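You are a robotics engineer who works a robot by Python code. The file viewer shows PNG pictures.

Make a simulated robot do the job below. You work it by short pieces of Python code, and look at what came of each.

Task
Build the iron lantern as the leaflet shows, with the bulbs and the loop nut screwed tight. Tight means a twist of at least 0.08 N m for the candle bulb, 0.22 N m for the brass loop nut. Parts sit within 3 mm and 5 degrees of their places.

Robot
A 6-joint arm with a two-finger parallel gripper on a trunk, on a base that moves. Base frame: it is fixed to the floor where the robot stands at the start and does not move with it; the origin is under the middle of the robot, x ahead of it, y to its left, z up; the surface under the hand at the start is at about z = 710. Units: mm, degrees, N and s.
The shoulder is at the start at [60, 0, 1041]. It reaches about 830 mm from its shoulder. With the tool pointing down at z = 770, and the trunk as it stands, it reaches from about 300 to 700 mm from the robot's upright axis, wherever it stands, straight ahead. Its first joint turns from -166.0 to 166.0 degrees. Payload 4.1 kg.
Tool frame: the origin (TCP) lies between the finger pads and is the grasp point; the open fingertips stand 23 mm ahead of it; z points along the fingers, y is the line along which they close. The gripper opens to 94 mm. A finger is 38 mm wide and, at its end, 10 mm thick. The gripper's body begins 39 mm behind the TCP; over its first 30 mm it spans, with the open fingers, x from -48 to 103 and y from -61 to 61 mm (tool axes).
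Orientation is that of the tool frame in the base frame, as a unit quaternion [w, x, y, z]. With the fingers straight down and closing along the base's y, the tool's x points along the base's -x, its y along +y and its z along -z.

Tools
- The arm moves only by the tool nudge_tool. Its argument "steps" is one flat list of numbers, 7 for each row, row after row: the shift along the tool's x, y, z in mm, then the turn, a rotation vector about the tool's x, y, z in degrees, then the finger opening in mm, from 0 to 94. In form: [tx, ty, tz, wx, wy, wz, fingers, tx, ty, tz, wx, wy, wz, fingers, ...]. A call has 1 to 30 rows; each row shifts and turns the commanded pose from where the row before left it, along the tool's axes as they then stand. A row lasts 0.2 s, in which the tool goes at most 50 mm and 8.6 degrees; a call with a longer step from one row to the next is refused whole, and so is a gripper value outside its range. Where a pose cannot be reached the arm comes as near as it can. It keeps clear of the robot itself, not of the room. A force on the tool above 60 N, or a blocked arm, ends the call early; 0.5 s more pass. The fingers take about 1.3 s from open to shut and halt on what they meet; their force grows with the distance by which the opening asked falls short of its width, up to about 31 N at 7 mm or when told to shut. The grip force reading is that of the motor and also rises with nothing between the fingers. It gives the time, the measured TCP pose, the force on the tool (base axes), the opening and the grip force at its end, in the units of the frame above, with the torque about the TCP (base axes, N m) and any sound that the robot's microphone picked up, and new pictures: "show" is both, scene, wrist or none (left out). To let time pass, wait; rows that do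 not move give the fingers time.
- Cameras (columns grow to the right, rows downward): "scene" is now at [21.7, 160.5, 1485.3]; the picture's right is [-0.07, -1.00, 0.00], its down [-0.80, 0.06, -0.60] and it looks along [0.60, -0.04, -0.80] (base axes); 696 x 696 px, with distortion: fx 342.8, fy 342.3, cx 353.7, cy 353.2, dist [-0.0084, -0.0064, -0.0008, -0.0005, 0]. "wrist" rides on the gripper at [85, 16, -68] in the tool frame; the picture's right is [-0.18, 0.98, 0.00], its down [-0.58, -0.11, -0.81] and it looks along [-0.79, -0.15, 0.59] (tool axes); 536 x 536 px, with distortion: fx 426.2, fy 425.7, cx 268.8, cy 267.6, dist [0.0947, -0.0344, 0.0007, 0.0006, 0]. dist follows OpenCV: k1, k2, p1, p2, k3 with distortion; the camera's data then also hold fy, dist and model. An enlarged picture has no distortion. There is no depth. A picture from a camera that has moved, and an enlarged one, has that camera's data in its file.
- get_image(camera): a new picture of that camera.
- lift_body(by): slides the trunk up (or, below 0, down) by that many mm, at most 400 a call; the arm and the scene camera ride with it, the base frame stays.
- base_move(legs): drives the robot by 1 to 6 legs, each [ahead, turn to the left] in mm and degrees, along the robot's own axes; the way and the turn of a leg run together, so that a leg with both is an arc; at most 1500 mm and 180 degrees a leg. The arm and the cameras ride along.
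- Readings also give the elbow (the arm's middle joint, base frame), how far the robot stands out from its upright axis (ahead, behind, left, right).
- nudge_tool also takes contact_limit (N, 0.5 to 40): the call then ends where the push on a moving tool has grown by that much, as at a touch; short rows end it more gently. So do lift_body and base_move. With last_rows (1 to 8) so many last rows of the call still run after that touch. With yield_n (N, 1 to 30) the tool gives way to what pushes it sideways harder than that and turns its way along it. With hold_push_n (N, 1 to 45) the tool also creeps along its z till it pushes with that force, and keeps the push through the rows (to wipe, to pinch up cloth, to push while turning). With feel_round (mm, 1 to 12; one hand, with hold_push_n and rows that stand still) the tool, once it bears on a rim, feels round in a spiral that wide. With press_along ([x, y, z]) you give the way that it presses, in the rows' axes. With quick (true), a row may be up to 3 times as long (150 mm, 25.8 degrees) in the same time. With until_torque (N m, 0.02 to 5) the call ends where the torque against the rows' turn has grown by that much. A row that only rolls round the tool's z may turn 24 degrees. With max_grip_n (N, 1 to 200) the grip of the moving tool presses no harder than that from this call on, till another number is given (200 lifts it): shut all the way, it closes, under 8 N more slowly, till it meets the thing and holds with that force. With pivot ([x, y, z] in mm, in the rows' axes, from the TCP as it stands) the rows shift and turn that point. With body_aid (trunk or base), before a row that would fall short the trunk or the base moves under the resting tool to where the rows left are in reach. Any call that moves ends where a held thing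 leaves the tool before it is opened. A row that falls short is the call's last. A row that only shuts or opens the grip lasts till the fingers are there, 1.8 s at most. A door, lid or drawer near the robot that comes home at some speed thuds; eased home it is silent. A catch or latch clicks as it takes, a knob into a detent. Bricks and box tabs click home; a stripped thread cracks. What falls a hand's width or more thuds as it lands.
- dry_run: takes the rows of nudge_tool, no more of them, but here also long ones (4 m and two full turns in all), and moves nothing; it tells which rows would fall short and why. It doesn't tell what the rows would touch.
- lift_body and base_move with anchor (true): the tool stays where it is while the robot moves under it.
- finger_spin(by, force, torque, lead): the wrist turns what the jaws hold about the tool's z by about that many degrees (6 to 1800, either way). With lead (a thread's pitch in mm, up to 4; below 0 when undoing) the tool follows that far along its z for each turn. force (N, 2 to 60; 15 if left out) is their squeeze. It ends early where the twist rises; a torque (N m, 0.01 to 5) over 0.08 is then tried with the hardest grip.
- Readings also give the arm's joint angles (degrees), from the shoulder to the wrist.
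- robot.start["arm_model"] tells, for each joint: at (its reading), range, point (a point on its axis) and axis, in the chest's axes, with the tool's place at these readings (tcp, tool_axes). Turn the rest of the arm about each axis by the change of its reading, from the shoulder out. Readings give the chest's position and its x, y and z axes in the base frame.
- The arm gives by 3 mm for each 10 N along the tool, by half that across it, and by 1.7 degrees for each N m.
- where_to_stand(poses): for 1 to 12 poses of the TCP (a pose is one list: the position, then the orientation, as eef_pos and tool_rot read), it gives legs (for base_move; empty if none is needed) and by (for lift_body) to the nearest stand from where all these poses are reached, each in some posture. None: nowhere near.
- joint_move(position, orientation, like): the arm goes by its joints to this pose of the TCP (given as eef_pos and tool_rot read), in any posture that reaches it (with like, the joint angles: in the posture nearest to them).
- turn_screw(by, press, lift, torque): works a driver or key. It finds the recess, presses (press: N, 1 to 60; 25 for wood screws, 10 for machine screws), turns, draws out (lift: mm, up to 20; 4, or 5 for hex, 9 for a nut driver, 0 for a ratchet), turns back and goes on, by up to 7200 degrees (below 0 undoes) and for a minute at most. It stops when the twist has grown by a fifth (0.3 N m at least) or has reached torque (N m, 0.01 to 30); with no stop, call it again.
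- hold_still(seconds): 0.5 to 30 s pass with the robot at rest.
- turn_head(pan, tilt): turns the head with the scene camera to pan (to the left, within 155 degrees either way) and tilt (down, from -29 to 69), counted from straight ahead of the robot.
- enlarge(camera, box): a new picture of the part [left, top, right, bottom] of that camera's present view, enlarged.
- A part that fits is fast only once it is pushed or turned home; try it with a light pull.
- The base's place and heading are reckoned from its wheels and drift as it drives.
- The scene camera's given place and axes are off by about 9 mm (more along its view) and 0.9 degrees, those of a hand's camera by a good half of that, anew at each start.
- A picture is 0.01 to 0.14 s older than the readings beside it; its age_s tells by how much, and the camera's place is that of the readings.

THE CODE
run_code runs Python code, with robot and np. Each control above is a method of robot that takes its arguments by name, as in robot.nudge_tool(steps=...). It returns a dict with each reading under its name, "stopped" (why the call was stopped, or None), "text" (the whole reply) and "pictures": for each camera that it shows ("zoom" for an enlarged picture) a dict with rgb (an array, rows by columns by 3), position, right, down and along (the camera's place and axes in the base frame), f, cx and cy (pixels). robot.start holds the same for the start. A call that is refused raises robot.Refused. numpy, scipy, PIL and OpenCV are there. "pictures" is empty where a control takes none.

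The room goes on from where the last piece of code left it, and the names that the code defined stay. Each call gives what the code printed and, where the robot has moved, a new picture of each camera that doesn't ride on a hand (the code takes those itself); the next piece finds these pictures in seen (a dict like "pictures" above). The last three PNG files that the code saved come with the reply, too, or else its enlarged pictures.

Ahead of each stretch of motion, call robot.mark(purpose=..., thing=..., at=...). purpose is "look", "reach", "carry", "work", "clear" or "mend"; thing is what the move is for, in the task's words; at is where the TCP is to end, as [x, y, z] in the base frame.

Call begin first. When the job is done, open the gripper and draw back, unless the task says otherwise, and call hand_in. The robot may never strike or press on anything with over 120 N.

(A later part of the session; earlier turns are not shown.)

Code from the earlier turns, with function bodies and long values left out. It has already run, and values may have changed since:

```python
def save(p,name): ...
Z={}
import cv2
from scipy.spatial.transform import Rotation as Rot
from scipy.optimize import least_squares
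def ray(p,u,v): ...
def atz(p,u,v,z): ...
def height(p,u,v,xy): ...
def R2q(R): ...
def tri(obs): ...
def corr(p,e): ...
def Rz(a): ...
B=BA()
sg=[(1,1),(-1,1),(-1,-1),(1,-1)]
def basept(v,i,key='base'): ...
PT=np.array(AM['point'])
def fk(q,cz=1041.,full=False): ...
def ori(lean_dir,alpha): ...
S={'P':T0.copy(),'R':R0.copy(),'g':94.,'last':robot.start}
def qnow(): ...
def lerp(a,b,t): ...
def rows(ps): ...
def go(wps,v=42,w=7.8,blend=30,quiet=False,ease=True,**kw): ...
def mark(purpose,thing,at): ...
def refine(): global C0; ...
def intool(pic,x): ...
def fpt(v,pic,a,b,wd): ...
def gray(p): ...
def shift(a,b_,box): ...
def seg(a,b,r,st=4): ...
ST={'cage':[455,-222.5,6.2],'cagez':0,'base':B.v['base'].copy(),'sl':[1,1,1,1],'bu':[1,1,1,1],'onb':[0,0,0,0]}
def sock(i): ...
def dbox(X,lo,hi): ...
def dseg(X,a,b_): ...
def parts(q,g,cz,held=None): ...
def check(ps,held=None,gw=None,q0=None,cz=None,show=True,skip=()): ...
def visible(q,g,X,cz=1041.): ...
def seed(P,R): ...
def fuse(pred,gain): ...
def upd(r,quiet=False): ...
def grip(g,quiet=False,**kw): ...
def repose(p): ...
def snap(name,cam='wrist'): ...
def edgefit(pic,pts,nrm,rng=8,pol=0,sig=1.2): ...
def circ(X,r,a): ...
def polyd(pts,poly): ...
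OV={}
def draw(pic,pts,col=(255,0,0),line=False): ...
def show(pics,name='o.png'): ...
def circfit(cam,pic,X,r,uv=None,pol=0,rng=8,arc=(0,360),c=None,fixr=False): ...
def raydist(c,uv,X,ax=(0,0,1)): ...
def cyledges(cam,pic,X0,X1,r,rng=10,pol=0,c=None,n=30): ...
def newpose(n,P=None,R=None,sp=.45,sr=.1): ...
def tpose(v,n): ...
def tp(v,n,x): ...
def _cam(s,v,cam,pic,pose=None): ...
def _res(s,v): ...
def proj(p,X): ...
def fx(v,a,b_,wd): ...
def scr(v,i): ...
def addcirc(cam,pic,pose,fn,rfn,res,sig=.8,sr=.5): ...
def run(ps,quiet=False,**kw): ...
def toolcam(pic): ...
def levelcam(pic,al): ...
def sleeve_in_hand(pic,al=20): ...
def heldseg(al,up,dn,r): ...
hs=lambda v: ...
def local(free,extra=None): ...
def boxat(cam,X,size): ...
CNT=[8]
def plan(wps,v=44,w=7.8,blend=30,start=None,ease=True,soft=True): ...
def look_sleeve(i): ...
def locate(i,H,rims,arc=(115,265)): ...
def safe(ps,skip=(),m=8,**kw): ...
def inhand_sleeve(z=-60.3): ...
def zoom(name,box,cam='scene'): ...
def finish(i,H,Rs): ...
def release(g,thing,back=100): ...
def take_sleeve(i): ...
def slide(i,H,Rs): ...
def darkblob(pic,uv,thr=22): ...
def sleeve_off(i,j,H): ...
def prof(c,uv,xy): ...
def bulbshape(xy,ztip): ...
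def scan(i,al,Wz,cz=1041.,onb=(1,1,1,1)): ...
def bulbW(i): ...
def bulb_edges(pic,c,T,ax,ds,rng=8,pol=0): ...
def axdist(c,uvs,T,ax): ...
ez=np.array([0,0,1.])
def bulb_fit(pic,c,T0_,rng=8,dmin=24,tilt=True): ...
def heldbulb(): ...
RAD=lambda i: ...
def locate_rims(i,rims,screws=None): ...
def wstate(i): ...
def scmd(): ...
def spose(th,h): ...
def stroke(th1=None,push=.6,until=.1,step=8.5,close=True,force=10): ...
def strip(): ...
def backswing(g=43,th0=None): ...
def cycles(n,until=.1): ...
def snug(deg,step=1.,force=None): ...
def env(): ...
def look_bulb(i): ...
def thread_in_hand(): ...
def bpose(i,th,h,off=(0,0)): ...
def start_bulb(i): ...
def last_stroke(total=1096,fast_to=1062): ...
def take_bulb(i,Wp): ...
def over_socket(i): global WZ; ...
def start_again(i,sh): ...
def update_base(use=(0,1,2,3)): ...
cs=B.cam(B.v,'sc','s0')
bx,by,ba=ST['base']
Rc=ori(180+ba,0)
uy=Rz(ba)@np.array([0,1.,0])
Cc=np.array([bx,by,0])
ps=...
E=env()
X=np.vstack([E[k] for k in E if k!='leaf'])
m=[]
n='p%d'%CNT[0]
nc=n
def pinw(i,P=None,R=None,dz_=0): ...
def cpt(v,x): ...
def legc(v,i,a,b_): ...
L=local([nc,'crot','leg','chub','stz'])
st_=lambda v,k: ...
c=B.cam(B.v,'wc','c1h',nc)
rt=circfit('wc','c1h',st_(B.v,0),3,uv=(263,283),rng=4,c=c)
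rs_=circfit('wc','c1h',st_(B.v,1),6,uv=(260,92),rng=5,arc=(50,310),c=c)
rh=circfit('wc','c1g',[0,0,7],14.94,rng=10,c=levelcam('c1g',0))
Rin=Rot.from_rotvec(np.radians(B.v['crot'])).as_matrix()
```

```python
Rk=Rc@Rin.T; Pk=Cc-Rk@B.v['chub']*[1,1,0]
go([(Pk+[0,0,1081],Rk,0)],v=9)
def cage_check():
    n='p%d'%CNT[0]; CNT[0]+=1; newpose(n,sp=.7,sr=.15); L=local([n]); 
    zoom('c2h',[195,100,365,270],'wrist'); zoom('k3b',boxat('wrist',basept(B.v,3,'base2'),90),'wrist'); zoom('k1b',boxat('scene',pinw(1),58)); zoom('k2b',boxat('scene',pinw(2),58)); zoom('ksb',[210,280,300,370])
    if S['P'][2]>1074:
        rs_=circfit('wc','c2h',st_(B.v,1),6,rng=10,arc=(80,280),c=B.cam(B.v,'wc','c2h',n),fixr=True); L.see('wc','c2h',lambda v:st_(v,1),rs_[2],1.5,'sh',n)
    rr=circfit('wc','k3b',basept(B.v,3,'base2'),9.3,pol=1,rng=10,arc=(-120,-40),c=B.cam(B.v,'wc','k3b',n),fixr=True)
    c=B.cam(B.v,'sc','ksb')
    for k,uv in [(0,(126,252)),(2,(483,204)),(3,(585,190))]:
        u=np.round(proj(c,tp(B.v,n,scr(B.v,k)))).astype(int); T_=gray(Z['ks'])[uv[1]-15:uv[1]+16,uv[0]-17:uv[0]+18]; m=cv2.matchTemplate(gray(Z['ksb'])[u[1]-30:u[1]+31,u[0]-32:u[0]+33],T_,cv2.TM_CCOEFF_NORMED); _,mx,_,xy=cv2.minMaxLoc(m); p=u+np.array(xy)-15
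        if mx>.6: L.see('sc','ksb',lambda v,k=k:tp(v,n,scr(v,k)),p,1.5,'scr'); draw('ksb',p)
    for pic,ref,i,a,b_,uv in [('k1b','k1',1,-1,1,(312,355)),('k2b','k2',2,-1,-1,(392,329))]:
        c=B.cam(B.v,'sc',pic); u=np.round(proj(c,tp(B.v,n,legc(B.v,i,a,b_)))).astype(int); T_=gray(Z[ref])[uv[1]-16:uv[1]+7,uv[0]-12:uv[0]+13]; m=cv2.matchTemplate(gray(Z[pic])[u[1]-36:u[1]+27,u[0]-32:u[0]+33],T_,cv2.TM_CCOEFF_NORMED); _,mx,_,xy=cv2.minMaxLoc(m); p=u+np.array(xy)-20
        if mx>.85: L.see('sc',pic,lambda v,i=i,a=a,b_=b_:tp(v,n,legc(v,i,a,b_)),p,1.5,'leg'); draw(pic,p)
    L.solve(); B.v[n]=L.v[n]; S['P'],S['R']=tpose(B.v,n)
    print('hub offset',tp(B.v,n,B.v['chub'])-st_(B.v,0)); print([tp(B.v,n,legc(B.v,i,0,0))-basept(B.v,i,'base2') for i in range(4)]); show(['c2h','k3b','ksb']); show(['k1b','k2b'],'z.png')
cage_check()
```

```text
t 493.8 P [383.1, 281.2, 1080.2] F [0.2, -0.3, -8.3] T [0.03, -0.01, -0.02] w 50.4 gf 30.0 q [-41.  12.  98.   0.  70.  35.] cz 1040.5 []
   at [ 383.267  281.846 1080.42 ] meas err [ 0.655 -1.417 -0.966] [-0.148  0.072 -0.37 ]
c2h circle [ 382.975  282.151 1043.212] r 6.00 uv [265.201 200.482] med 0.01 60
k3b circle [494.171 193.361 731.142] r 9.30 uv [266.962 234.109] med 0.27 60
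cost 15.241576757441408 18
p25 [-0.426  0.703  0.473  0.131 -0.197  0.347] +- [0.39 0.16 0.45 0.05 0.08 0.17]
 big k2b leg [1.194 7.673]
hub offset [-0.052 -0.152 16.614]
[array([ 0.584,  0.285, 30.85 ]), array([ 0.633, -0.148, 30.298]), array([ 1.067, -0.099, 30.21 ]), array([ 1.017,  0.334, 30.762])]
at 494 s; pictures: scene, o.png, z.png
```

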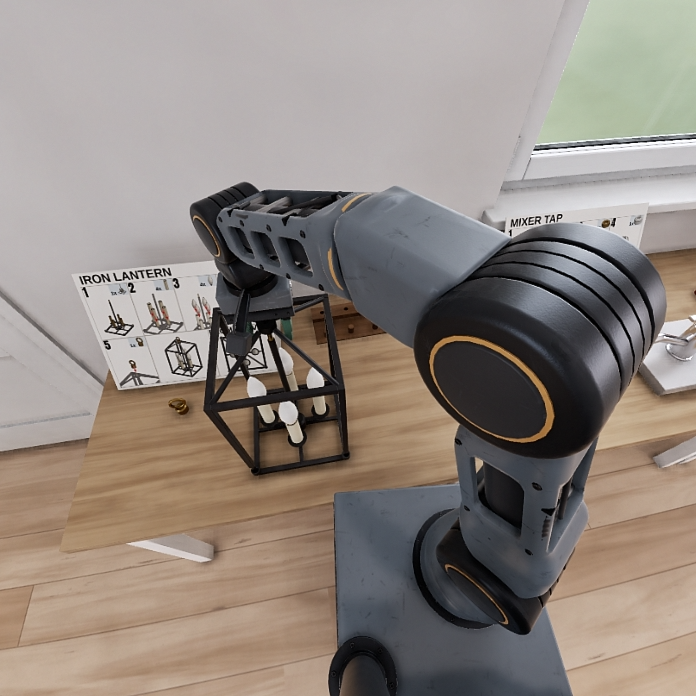

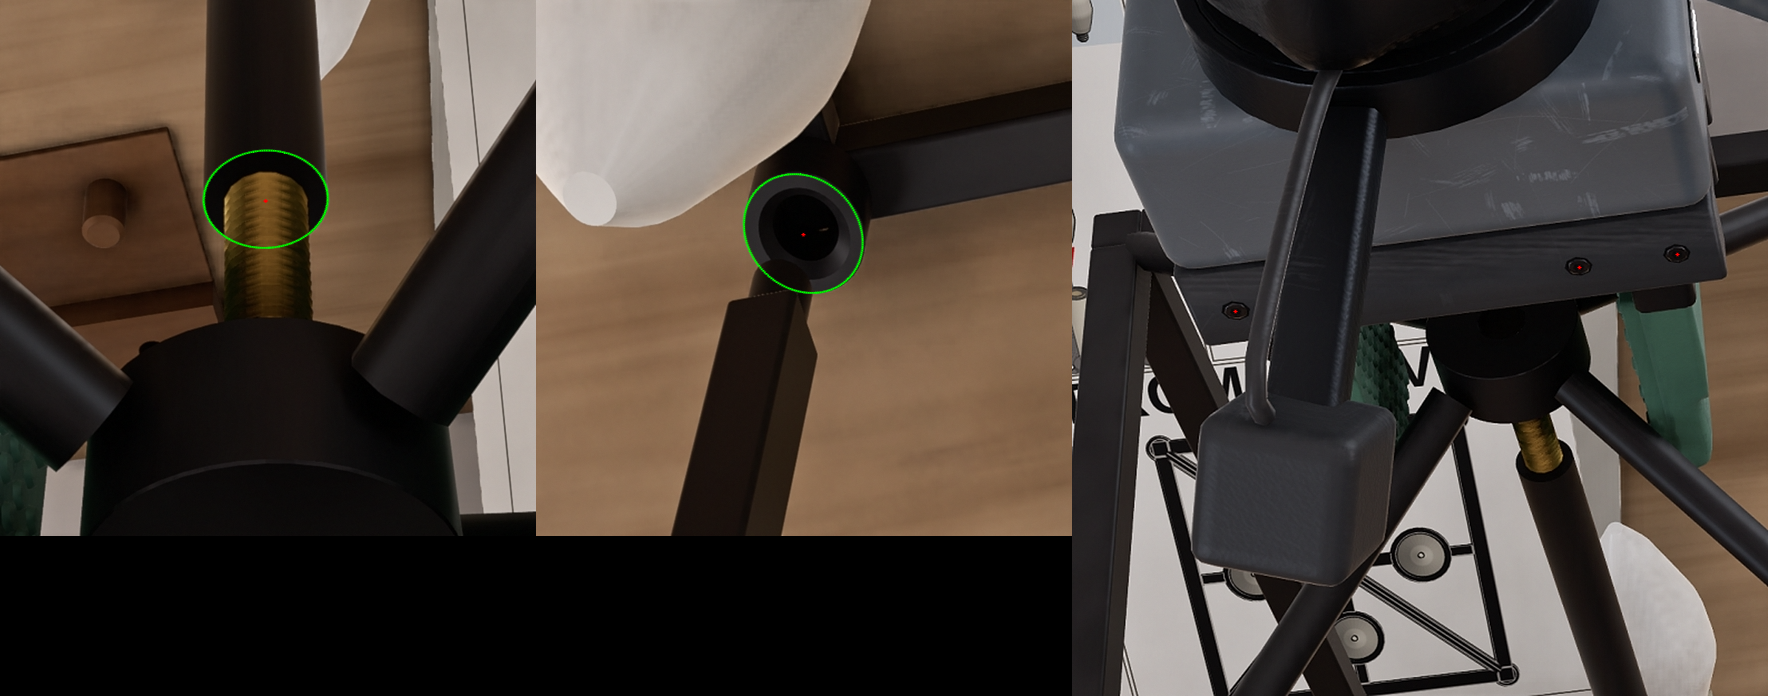

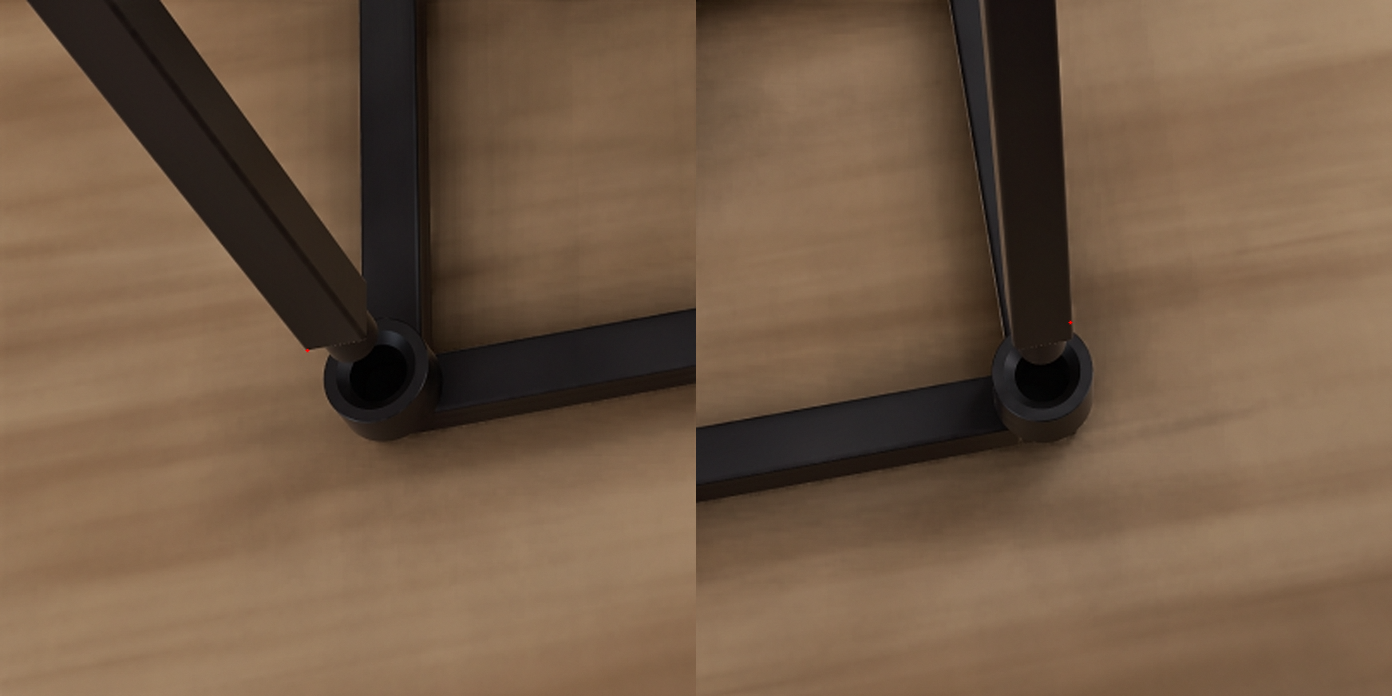

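```python
P0=S['P'].copy(); R_=S['R'].copy()
run([(P0,R_,0)]+[(np.r_[P0[:2],z],R_,0) for z in [1079.5,1078,1076,1073,1070,1067,1064.5,1062.5,1060.5,1058,1055.5,1053,1051.5,1050,1048.5,1047,1045.5]],contact_limit=10)
snap('cur'); zoom('k3b',boxat('wrist',basept(B.v,3,'base2'),90),'wrist'); zoom('k1b',boxat('scene',pinw(1),58)); zoom('k2b',boxat('scene',pinw(2),58)); show(['cur','k3b']); show(['k1b','k2b'],'z.png')
```

```text
t 497.7 P [383.3, 282.9, 1051.8] F [-1.0, 0.2, -7.2] T [-0.03, -0.07, 0.1] w 50.4 gf 31.0 q [-41.  14. 101.   0.  66.  35.] cz 1040.3 ["stopped in row 17: the force on the tool changed by as much as was asked; the commanded pose now lies on the row's line, as far along as the tool got"]
   at [ 383.665  283.081 1052.315] meas err [0.825 0.532 6.815] [-0.101  0.142 -0.462]
at 498 s; pictures: scene, o.png, z.png
```

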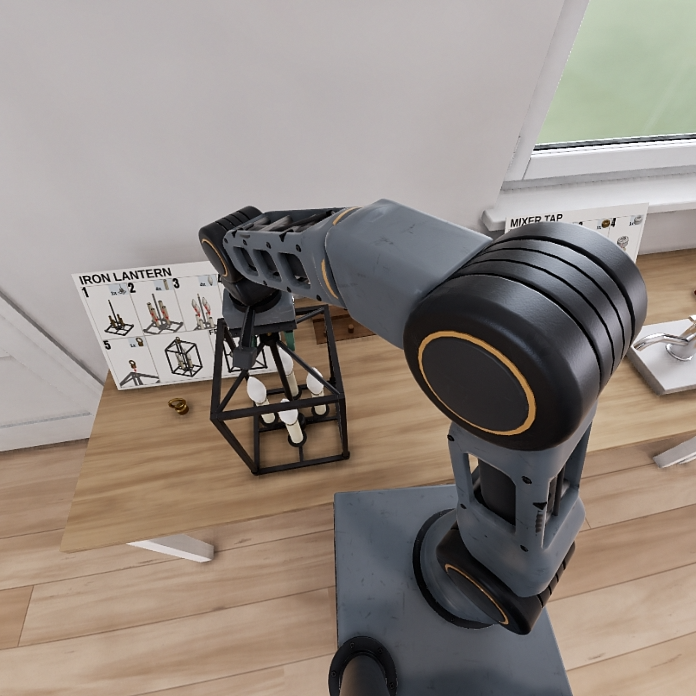

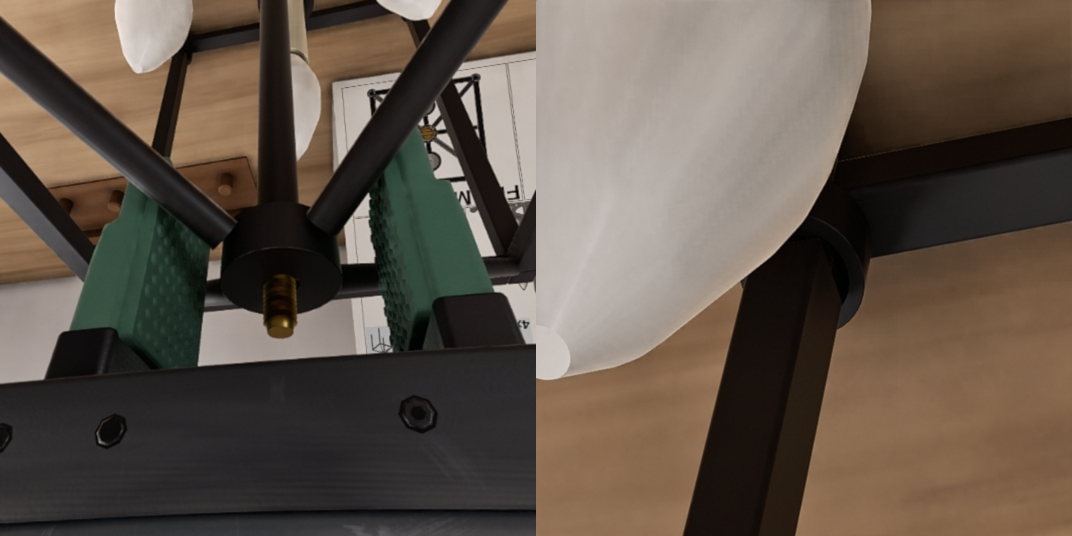

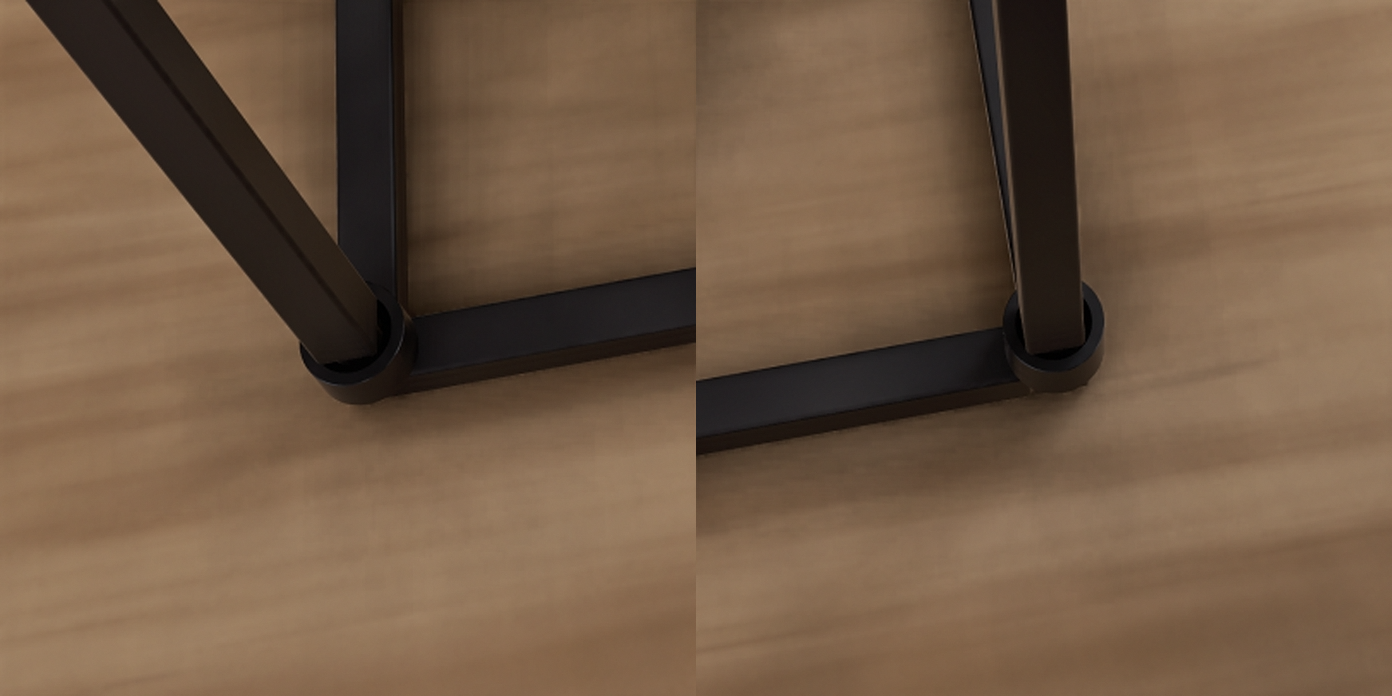

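```python
zoom('g0',[205,190,355,340],'wrist')
mark('work','cage',np.r_[S['P'][:2],1050.5])
P0=S['P'].copy(); R_=S['R'].copy()
run([(P0,R_,0)]+[(P0-[0,0,z],R_,0) for z in (2,4,5.5)]); S['P'],S['R']=S['meas']; print(S['P'])
zoom('g1',[205,190,355,340],'wrist'); show(['g0','g1'])
c=levelcam('g1',0); 
s=B.cam(B.v,'sc','nut'); f=atz(s,386,370,B.v['zt'][0]); print('nut',f,height(s,305,250,f),height(s,358,340,f))
```

```text
t 498.5 P [383.0, 282.7, 1051.6] F [-0.5, -1.2, 6.6] T [-0.2, 0.14, 0.03] w 50.4 gf 30.9 q [-41.  14. 101.   0.  65.  35.] cz 1040.7 []
   at [ 383.481  282.944 1049.996] meas err [-0.306 -0.228  5.303] [ 0.081 -0.091  0.112]
[ 383.359  282.853 1052.118]
nut [442.235 572.533 708.673] [444.852 569.802 758.199] [442.139 572.632 723.112]
at 499 s; pictures: scene, o.png
```

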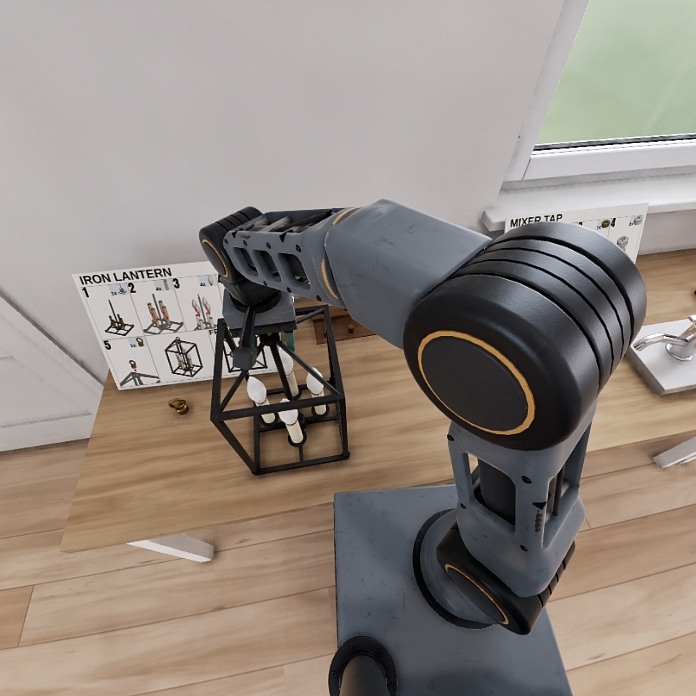

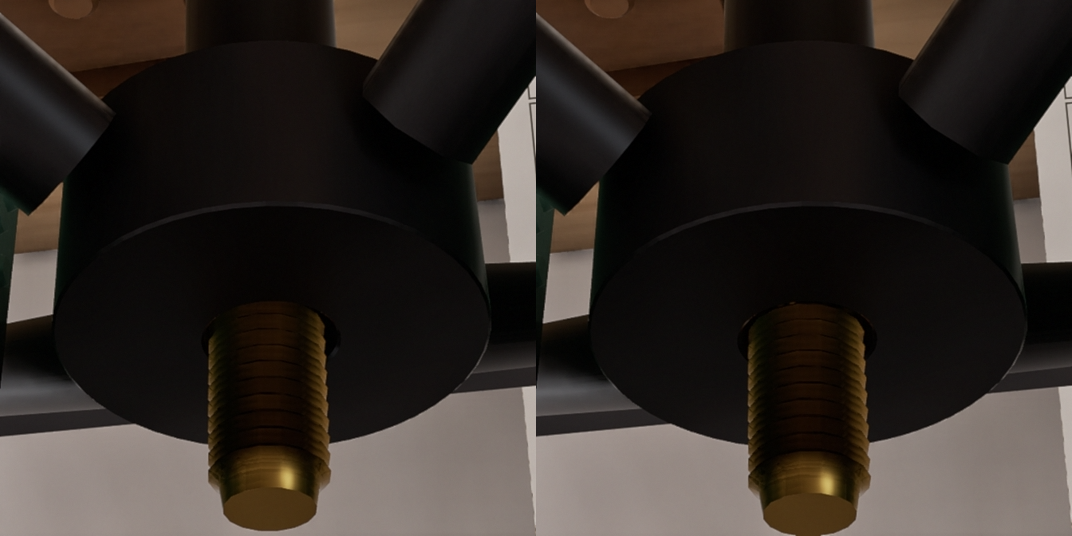

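```python
mark('clear','cage',np.r_[Cc[:2],1130])
P0=S['P'].copy(); R_=S['R'].copy()
run([(P0-[0,0,3],R_,0),(P0-[0,0,1.5],R_,0),(P0-[0,0,1.5],R_,68)],quiet=True); S['P'],S['R']=S['meas']
go([(np.r_[Cc[:2],1130],Rc,68)],v=30)
ST['cage']=list(ST['base']); ST['cagez']=11
NUT=np.array([442.2,572.5,708.7])
print(robot.where_to_stand(poses=[[442.2,572.5,755.]+R2q(ori(275,0)),[383.,283.,1110.]+R2q(ori(200,0))])['text'])
zoom('full',[195,290,395,490]); zoom('nut2',[150,378,210,438]); snap('wpre'); PRE=(S['P'].copy(),S['R'].copy())
cw=B.cam(B.v,'wc','w7','p19'); print(tri([(cw,428,207),(cs,334,492)]))
lg=B.cam(B.v,'sc','legR')
for uv in [(40,392),(172,386),(247,383),(330,376)]: print([atz(lg,*uv,z)[:2] for z in (0,300,600)])
print(atz(cs,213,560,0),atz(cs,213,546,0),atz(cs,203,563,0),atz(cs,60,551,708.7),atz(cs,540,462,708.7))
show(['full','nut2'])
```

```text
t 501.2 P [382.8, 283.8, 1131.4] F [-0.2, 0.7, 0.0] T [0.04, 0.03, -0.04] w 68.4 gf 0.1 q [-41.  10.  91.   0.  78.  35.] cz 1040.5 []
   at [ 382.775  283.415 1130.566] meas err [-0.28   0.886  0.666] [0.114 0.144 0.255]
legs: [[0.0, 63.4], [167.7, 0.0], [0.0, -63.4]]
by: 0.0
(array([179.184, 196.159, 873.448]), array([1.094, 1.094]))
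[array([ 400.002, -280.838]), array([ 324.442, -189.93 ]), array([248.882, -99.021])]
[array([ 397.795, -370.433]), array([ 322.681, -261.409]), array([ 247.568, -152.384])]
[array([ 396.275, -421.364]), array([ 321.469, -302.041]), array([ 246.662, -182.718])]
[array([ 396.961, -478.581]), array([ 322.016, -347.689]), array([ 247.071, -216.796])]
[182.917 692.683   0.   ] [230.017 700.434   0.   ] [175.314 728.436   0.   ] [140.623 752.669 708.7  ] [ 252.493 -267.118  708.7  ]
at 501 s; pictures: scene, o.png
```

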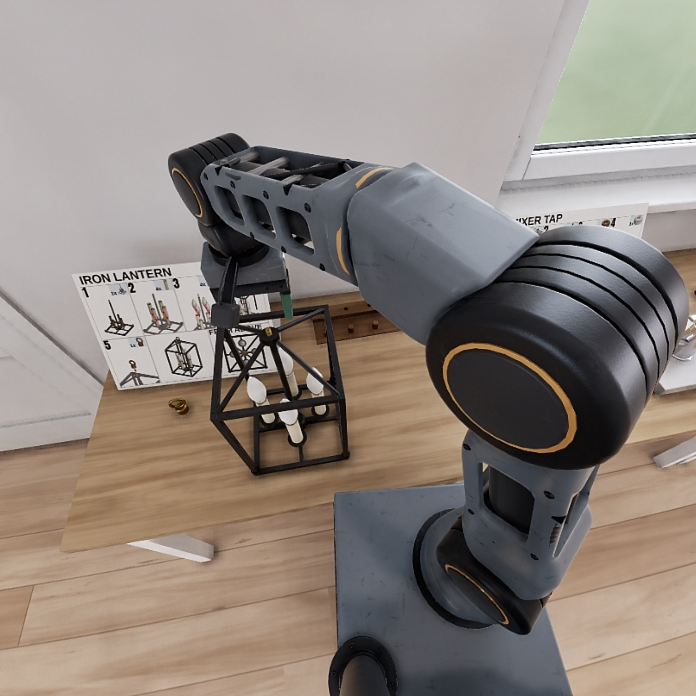

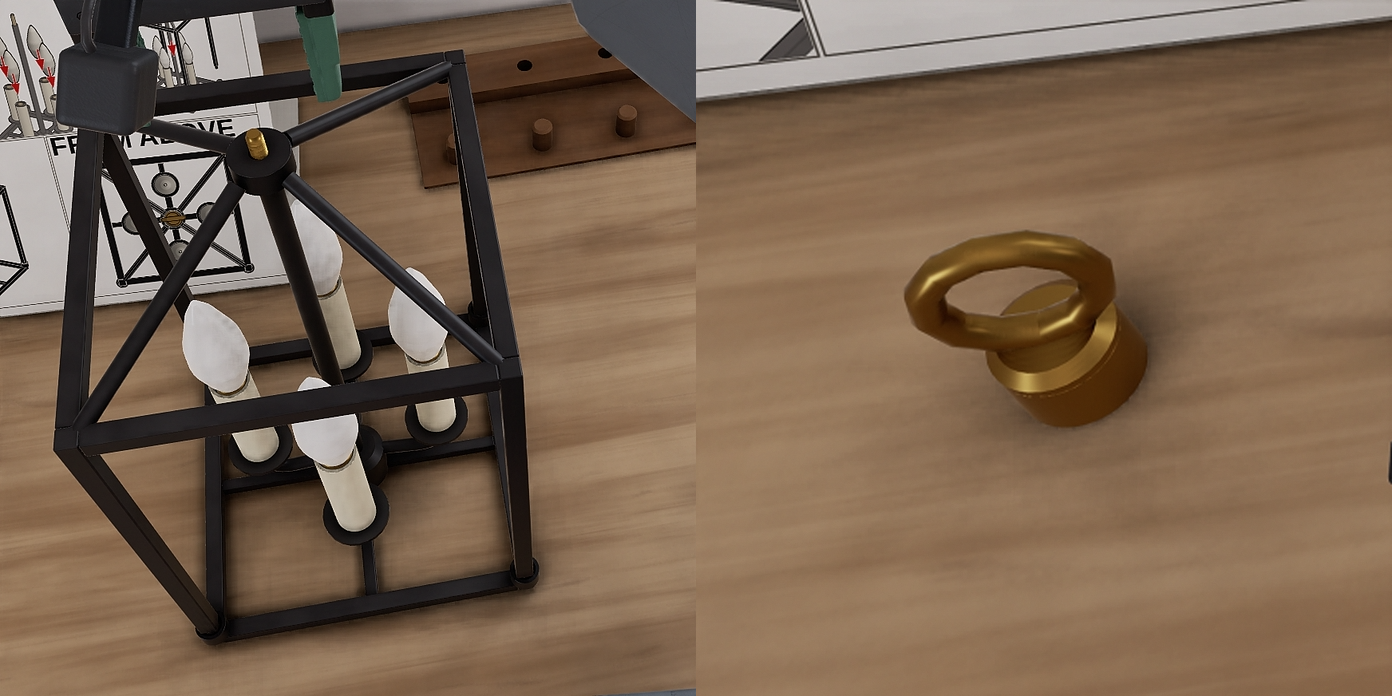

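```python
mark('look','brass loop nut',S['P'])
r=robot.turn_head(pan=135,tilt=62); upd(r); S['P'],S['R']=PRE; Z['back']=r['pictures']['scene']; c=B.cam(B.v,'sc','back')
for z in (0,): draw('back',proj(c,circ([-50,0,z],400,np.radians(np.linspace(40,230,40)))))
show(['back'])
```

```text
t 503.8 P [382.8, 283.8, 1131.2] F [0.5, -0.2, -0.5] T [-0.01, -0.01, -0.05] w 68.4 gf 0.1 q [-41.  10.  91.   0.  78.  35.] cz 1040.5 []
at 504 s; pictures: scene, o.png
```

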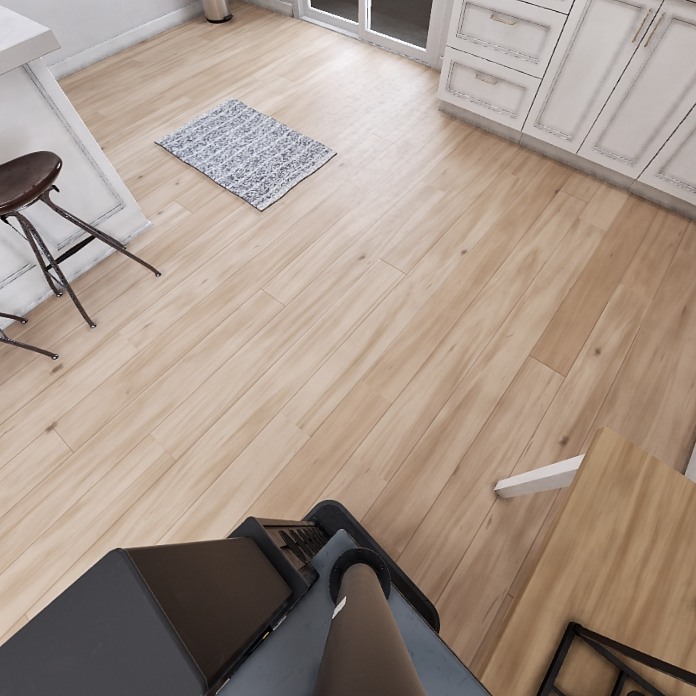

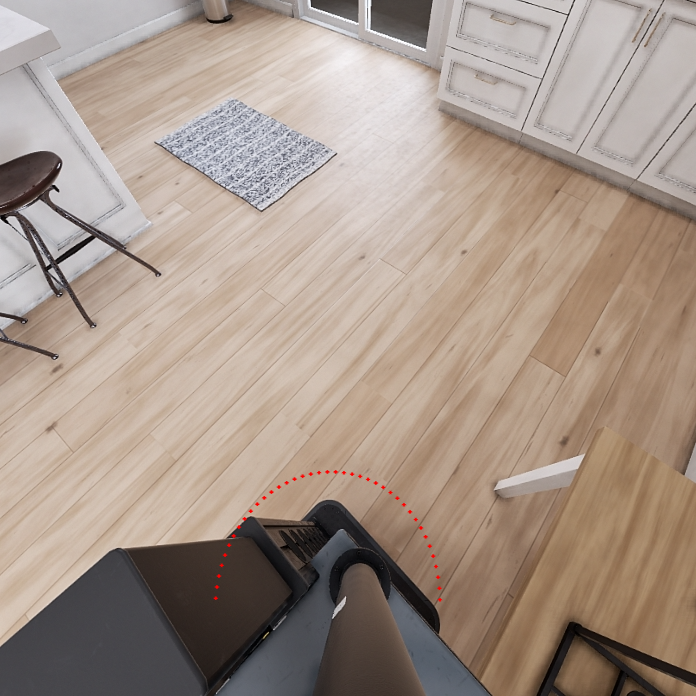

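```python
for cc in (c,Z['back']):
    for z in (150,250): print(z,[np.round(atz(cc,*uv,z)[:2]) for uv in [(305,517),(328,500),(345,507),(432,602),(440,622),(436,635)]])
print(Z['back']['position'],c['position'])
print([np.round(atz(c,*uv,873)[:2]) for uv in [(341,529),(485,690),(312,580),(220,690)]], atz(c,497,492,0), atz(c,604,427,708.7))
def drive_path(legs):
    x=np.zeros(3); out=[x.copy()]
    for d,a in legs:
        for k in range(60):
            x[2]+=a/120; x[:2]+=d/60*np.array([np.cos(np.radians(x[2])),np.sin(np.radians(x[2]))]); x[2]+=a/120; out.append(x.copy())
    return np.array(out)
LEG=np.array([[289,-205],[294,-250],[340,-200],[300,-330],[183,690],[230,698]])
def baseclear(legs,hx=262,hy=268,r=50):
    m=1e9
    for x in drive_path(legs):
        q=abs((LEG-x[:2])@Rz(x[2])[:2,:2])-[hx-r,hy-r]; m=min(m,(np.linalg.norm(np.maximum(q,0),axis=1)-r).min())
    return round(m),np.round(drive_path(legs)[-1])
for legs in ([[0,63],[168,0]],[[-50,0],[0,60],[190,10]],[[-70,0],[0,55],[210,10]],[[-120,30],[260,55]],[[-150,45],[290,25]],[[-80,0],[230,110]]): print(legs,baseclear(legs))
```

```text
150 [array([-263.,  107.]), array([-247.,  201.]), array([-188.,  228.]), array([206., 230.]), array([257., 207.]), array([269., 173.])]
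250 [array([-252.,  115.]), array([-237.,  202.]), array([-183.,  227.]), array([182., 229.]), array([229., 208.]), array([240., 176.])]
150 [array([-268.,  134.]), array([-251.,  228.]), array([-192.,  255.]), array([203., 255.]), array([254., 232.]), array([265., 198.])]
250 [array([-256.,  140.]), array([-240.,  227.]), array([-185.,  252.]), array([179., 252.]), array([226., 231.]), array([237., 199.])]
[-109.6  216.3 1473.1] [-118.278  212.864 1470.864]
[array([-132.,  193.]), array([141., 195.]), array([-113.,  116.]), array([-105.,  -54.])] [193.716 697.877   0.   ] [136.05  748.897 708.7  ]
[[0, 63], [168, 0]] (0, array([ 76., 150.,  63.]))
[[-50, 0], [0, 60], [190, 10]] (27, array([ 30., 172.,  70.]))
[[-70, 0], [0, 55], [210, 10]] (27, array([ 35., 182.,  65.]))
[[-120, 30], [260, 55]] (27, array([ 20., 180.,  85.]))
[[-150, 45], [290, 25]] (26, array([ 20., 187.,  70.]))
[[-80, 0], [230, 110]] (27, array([ 33., 161., 110.]))
at 504 s; pictures: none, as the robot has not moved
```

```python
legs=[[-130,38],[275,32]]; print(baseclear(legs))
mark('reach','brass loop nut',[442,572.5,755])
r=robot.base_move(legs=legs,anchor=True); upd(r); print(r['text'])
r=robot.turn_head(pan=-45,tilt=48); upd(r); fuse((S['P'],S['R']),1); Z['s1']=r['pictures']['scene']; snap('cur'); show(['wpre','cur'])
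```

```text
(26, array([ 39., 178.,  70.]))
t 515.6 P [384.6, 286.9, 1129.2] F [0.4, -0.6, 0.1] T [0.03, 0.02, 0.02] w 68.4 gf 0.1 q [ 62.  -8. 112.   0.  76.   2.] cz 1040.7 []
t: 515.6
eef_pos: [384.6, 286.9, 1129.2]
tool_rot: [-0.003, -0.055, 0.998, 0.001]
wrist_force: [0.4, -0.6, 0.1]
ft_torque: [0.03, 0.02, 0.02]
grip_width: 68.4
gripper_force: 0.1
joint angles: [61.8, -7.9, 0.0, 112.2, 0.2, 76.0, 1.9]
elbow: [52.2, 236.1, 1354.5]
trunk travel left (down, up): [-471.0, 119.0]
robot x, y, heading: [40.5, 180.7, 70.3]
stands out: [270.0, 256.0, 300.0, 340.0]
chest position: [40.5, 181.3, 1040.7]
chest axes: [[0.3382, 0.9411, 0.0], [-0.9411, 0.3382, 0.0001], [0.0001, 0.0, 1.0]]
head pan, tilt: [134.9, 62.0]
t 518.7 P [384.6, 286.5, 1129.2] F [-0.2, 0.2, 1.5] T [0.0, 0.01, 0.0] w 68.4 gf 0.0 q [ 62.  -8. 112.   0.  76.   2.] cz 1040.7 []
at 519 s; pictures: scene, o.png
```

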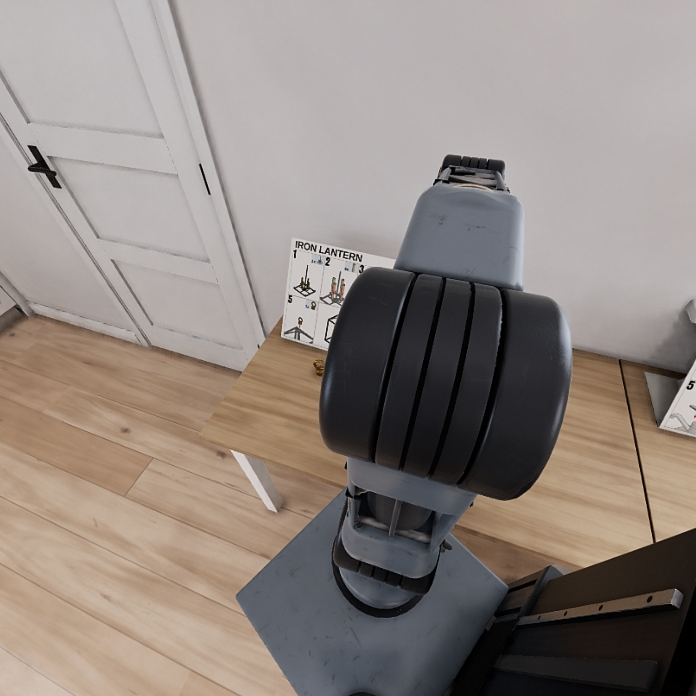

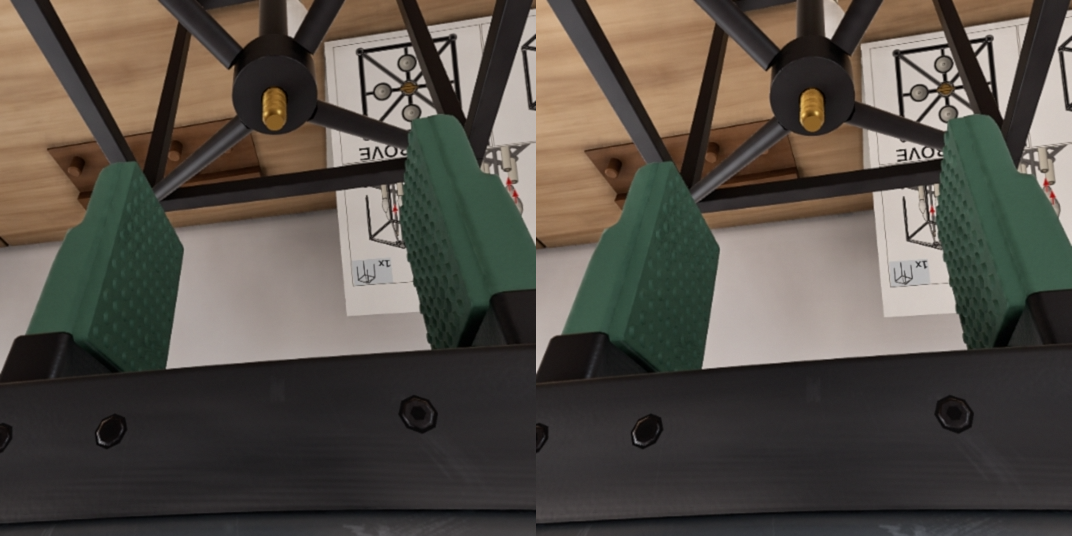

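```python
zoom('d1',[215,35,335,155],'wrist'); c=B.cam(B.v,'wc','d1')
rh=circfit('wc','d1',np.r_[Cc[:2]+[2,4],1058.7],14.94,rng=14,c=c,arc=(-150,150)); 
# far features by matching the two wrist pictures
cp=B.cam(B.v,'wc','wpre'); cn=B.cam(B.v,'wc','cur'); M=[]
for (u,v,z) in [(274,112,1066),(275,80,1058.7),(175,152,735),(78,170,735),(380,91,770),(372,272,925),(162,195,1000)]:
    d,mx=shift('wpre','cur',[u-13,v-13,u+13,v+13]); X=atz(cp,u,v,z); M.append((X,np.array([u,v])+d)); print(np.round(X),d,round(mx,2))
def odo(x,X): return Rz(x[2])@(np.array(X)-Cc)+Cc+[x[0],x[1],0]
f=least_squares(lambda x:np.r_[np.concatenate([proj(corr(cn,[0,0,0,*x[4:7]]),odo(x,X)+[0,0,x[3]])-uv for X,uv in M])/.3,x[3]/.6,x[4:7]/.13],np.zeros(7),loss='soft_l1'); OD=f.x; print(OD,f.cost)
# nut
s=B.cam(B.v,'sc','nut'); rb=circfit('sc','nut',NUT,13,pol=1,rng=8,arc=(175,300),c=s); NUT=rb[0]
pts=np.array([(209,297),(229,258),(270,240),(331,231),(380,237),(417,259),(420,290),(215,325),(250,346)])
def torus(x):
    a=np.linspace(0,2*np.pi,73); u=Rz(x[0])@np.array([1.,0,0]); return NUT+[0,0,x[1]]+x[2]*(np.outer(np.cos(a),u)+np.outer(np.sin(a),ez))
def tres(x):
    T=torus(x); o=[]
    for uv in np.vstack([pts,[(247,298),(275,274),(330,266),(380,280),(270,315)]]):
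        p,d=ray(s,*uv); o.append(np.linalg.norm(np.cross(T-p,d),axis=1).min()-x[3])
    return o
f=least_squares(tres,[100,38,16,3.5]); TOR=f.x; print(NUT,TOR,np.round(f.fun,1)); draw('nut',proj(s,torus(TOR)),(255,0,0),True); show(['d1','nut'])
```

```text
d1 circle [ 384.464  285.435 1058.7  ] r 14.96 uv [272.38  284.466] med 0.18 60
[ 383.  282. 1066.] [1.594 1.211] 0.92
[ 376.  283. 1059.] [1.672 1.222] 0.96
[658. 139. 735.] [0.994 1.661] 0.98
[682.  -0. 735.] [1.244 1.543] 0.98
[566. 389. 770.] [0.819 1.249] 0.98
[682. 375. 925.] [1.159 1.055] 0.93
[ 482.  207. 1000.] [0.573 1.576] 0.98
[ 1.693  2.949 -0.125  0.108 -0.019  0.039  0.055] 2.0343065255055732
nut circle [442.011 572.16  708.7  ] r 13.47 uv [387.455 370.769] med 0.23 60
[442.011 572.16  708.7  ] [105.728  36.816  16.467   3.678] [-0.3  0.5 -0.1 -0.3 -0.1  0.4 -0.3  0.2  0.1 -0.  -0.3  0.2  0.3 -0.3]
at 519 s; pictures: o.png
```

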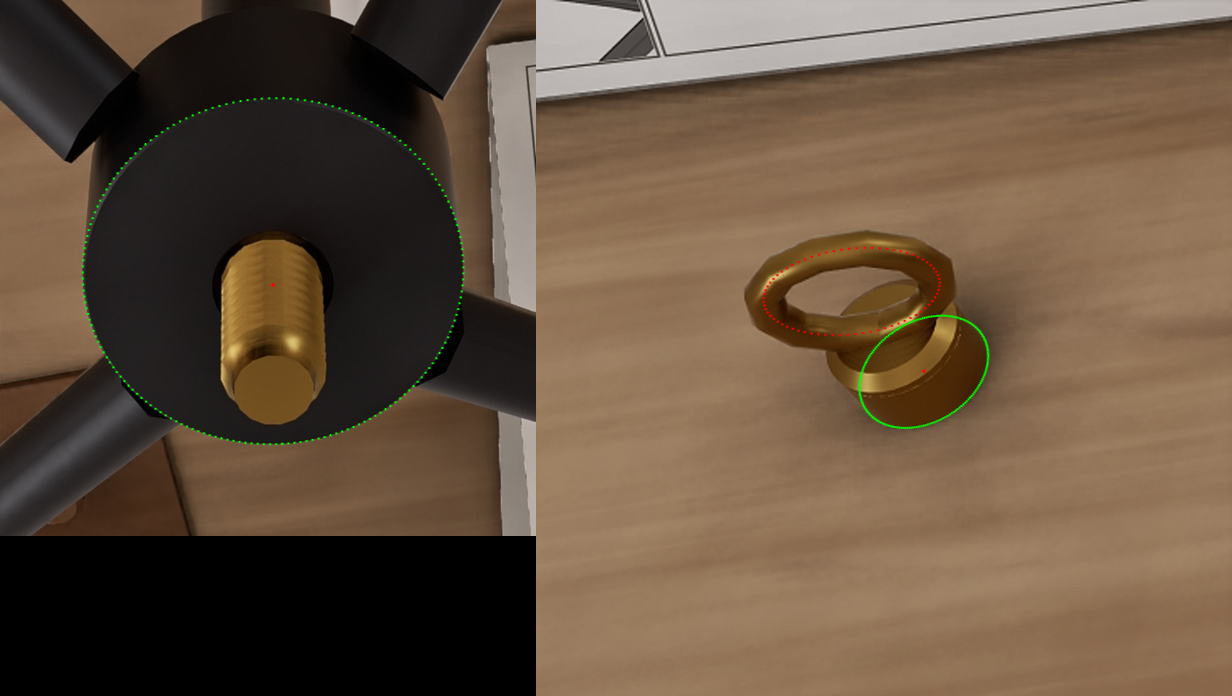

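```python
_fk=fk
def fk(q,cz=1041.,full=False):
    r=S['last']; ax=np.array(r['chest axes']); Rb=Rz(np.degrees(np.arctan2(ax[0,1],ax[0,0]))); tb=np.r_[r['chest position'][:2],0]
    P,Rt,fr=_fk(q,cz,True); P=Rb@P+tb; Rt=Rb@Rt; fr=[(Rb@a,Rb@b+tb) for a,b in fr]
    return (P,Rt,fr) if full else (P,Rt)
def parts(q,g,cz,held=None):
    P,R,fr=fk(q,cz,True); sh=fr[0][0]@PT[1]+fr[0][1]; el=fr[1][0]@PT[3]+fr[1][1]; f0=fr[2][0]@PT[4]+fr[2][1]; wr=fr[2][0]@PT[5]+fr[2][1]
    def D(X):
        T=(X-P)@R; A=T.copy(); A[:,1]=abs(A[:,1])
        d={'upper':dseg(X,sh,el)-68,'fore0':dseg(X,el,f0)-62,'fore':dseg(X,f0,wr)-42,'wrist':dseg(X,wr,P-R[:,2]*115)-46,
           'body':dbox(T,[-29,-49,-95],[29,49,-39]),'conn':dbox(T,[-48,-30,-95],[0,30,-45]),'cam':dbox(T,[28,-4,-105],[104,36,-48]),'fing':dbox(A,[-19,g/2,-55],[19,g/2+14,23])}
        if held is not None: d['held']=dseg(T,np.array(held[0],float),np.array(held[1],float))-held[2]
        return d
    return D,P,R
print(fk(qnow(),1040.2)[0],S['P'])
ST['base']=np.r_[Cc[:2]+[1.6,2.85],ba+OD[2]]; ST['cage']=list(ST['base']); N2=odo(OD,NUT); print(N2)
Rn=ori(TOR[0]+180+OD[2],0)
ps=plan([([430,560,1120],ori(250,0),50),(N2+[0,0,190],Rn,40),(N2+[0,0,85],Rn,40)],blend=70,w=8.4)
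safe(ps,m=25); print(robot.dry_run(steps=sum(rows(ps+[(N2+[0,0,46],Rn,30)]),[]))['text'])
```

```text
[ 384.742  285.5   1129.363] [ 384.494  285.77  1130.12 ]
[444.337 574.979 708.7  ]
rows 19 ikerr 0.0 limit margin 35 maxstep [5. 5. 6. 0. 6. 7.] qend [ 29.  52.  89.  -0.  40. -64.] minJ5 40 
    [((34, 2), ('stem', 'fing')), ((40, 2), ('cage', 'fing')), ((65, 14), ('cage', 'cam')), ((67, 19), ('leaf', 'fing'))]
every row is in reach
at 519 s; pictures: scene
```

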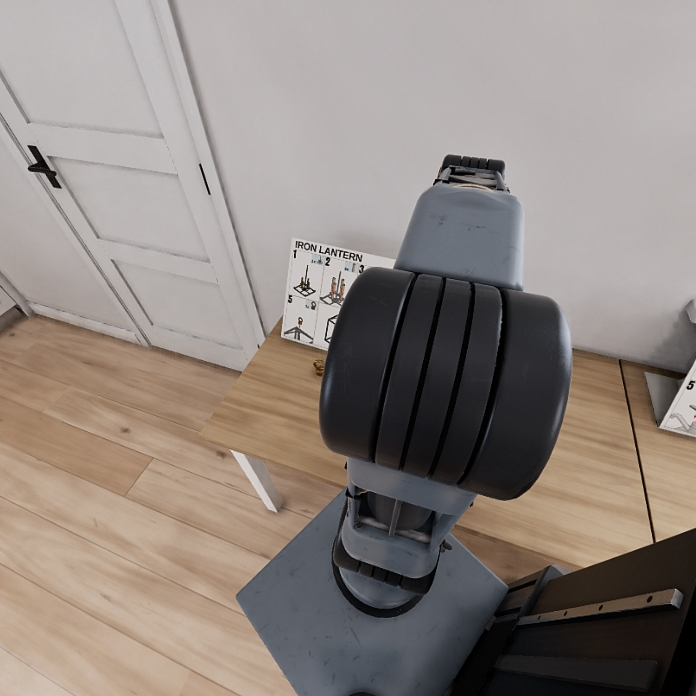

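```python
mark('reach','brass loop nut',N2+[0,0,48]); run(ps)
snap('cur'); zoom('n1',[170,20,380,230],'wrist'); c=B.cam(B.v,'wc','n1')
rb=circfit('wc','n1',N2,13.4,pol=0,rng=14,arc=(200,365),c=c); NUT=rb[0]; draw('n1',proj(c,torus(TOR)),(255,0,0),True); show(['cur','n1']); save(Z['n1'],'z.png')
```

```text
t 522.8 P [444.0, 576.5, 792.0] F [0.7, 0.2, -0.1] T [-0.01, -0.03, 0.03] w 40.3 gf 0.0 q [ 29.  52.  88.  -0.  40. -64.] cz 1040.7 []
   at [443.852 576.27  793.183] meas err [-0.571  1.519 -0.608] [-0.135 -0.091  0.121]
n1 circle [445.236 573.653 708.7  ] r 13.48 uv [265.127 128.237] med 0.23 60
at 523 s; pictures: scene, o.png, z.png
```

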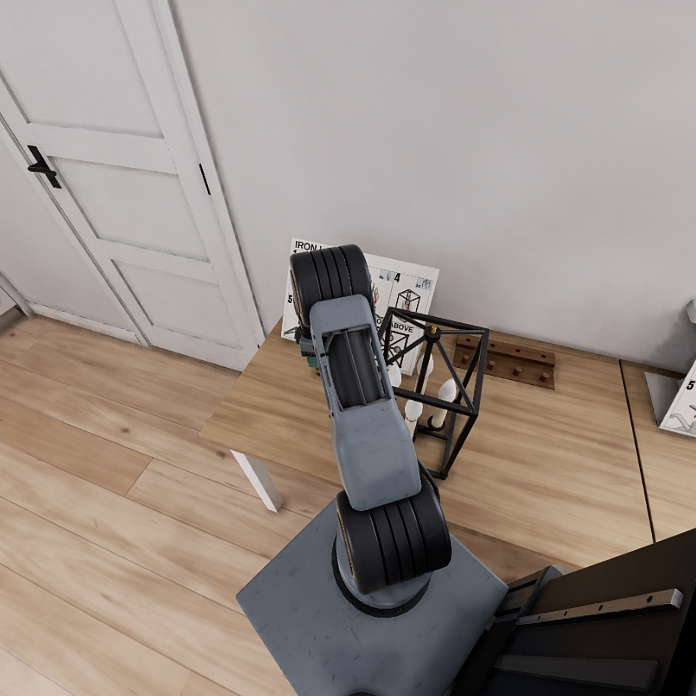

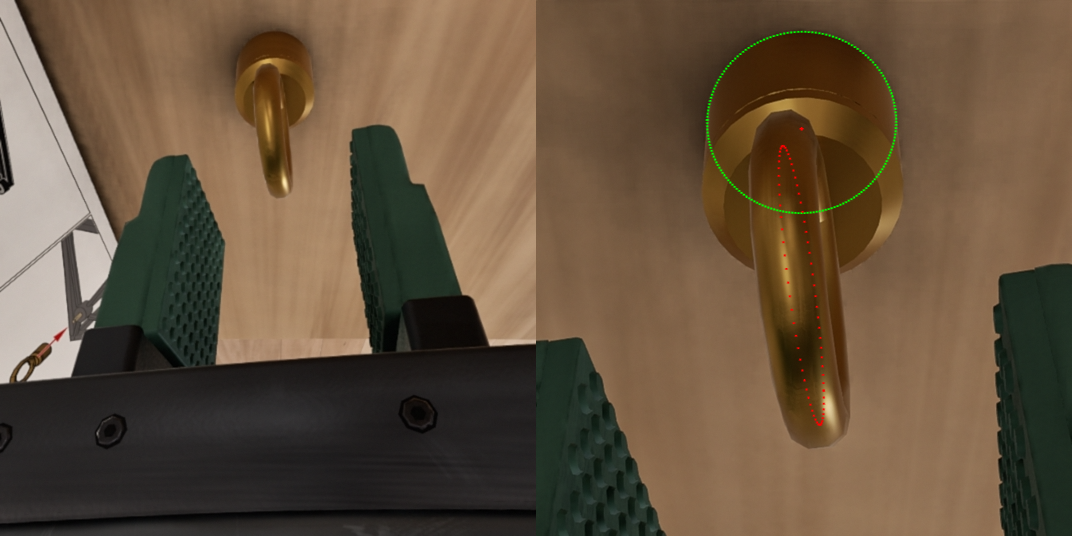

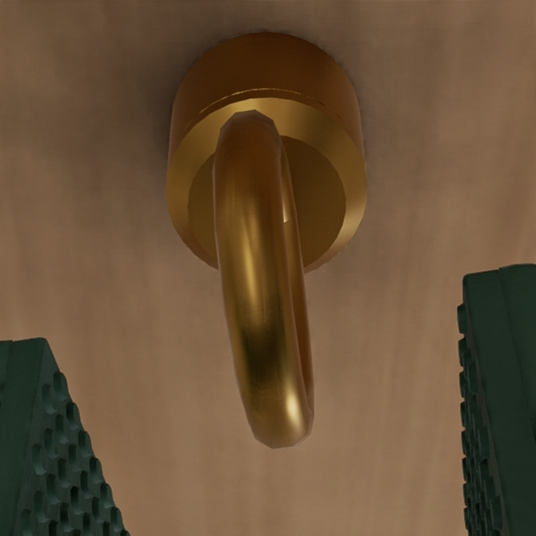

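```python
OV.pop('n1',None)
r2=circfit('wc','n1',NUT+[0,0,20],10.5,uv=(267,211),rng=8,arc=(130,240),c=c); print('top',height(c,*r2[2],NUT))
sp=[(248,110),(221,130),(213,180),(218,270),(232,360),(254,438),(277,449),(306,436),(314,400),(309,320),(299,230),(272,118)]
def tres(x):
    T=torus(x); o=[]
    for uv in sp:
        p,d=ray(c,*uv); o.append(np.linalg.norm(np.cross(T-p,d),axis=1).min()-x[3])
    return o
f=least_squares(tres,TOR); T2=f.x; print(T2,np.round(f.fun,1)); draw('n1',proj(c,torus(T2)),(255,0,0),True); show(['n1'])
```

```text
n1 circle [445.252 573.476 728.7  ] r 10.45 uv [266.079 208.705] med 0.02 60
top [445.231 573.653 728.427]
[103.863  36.281  15.869   4.001] [ 0.  -0.1 -0.1 -0.1 -0.2  0.1 -0.   0.1  0.2  0.1  0.   0. ]
at 523 s; pictures: o.png
```

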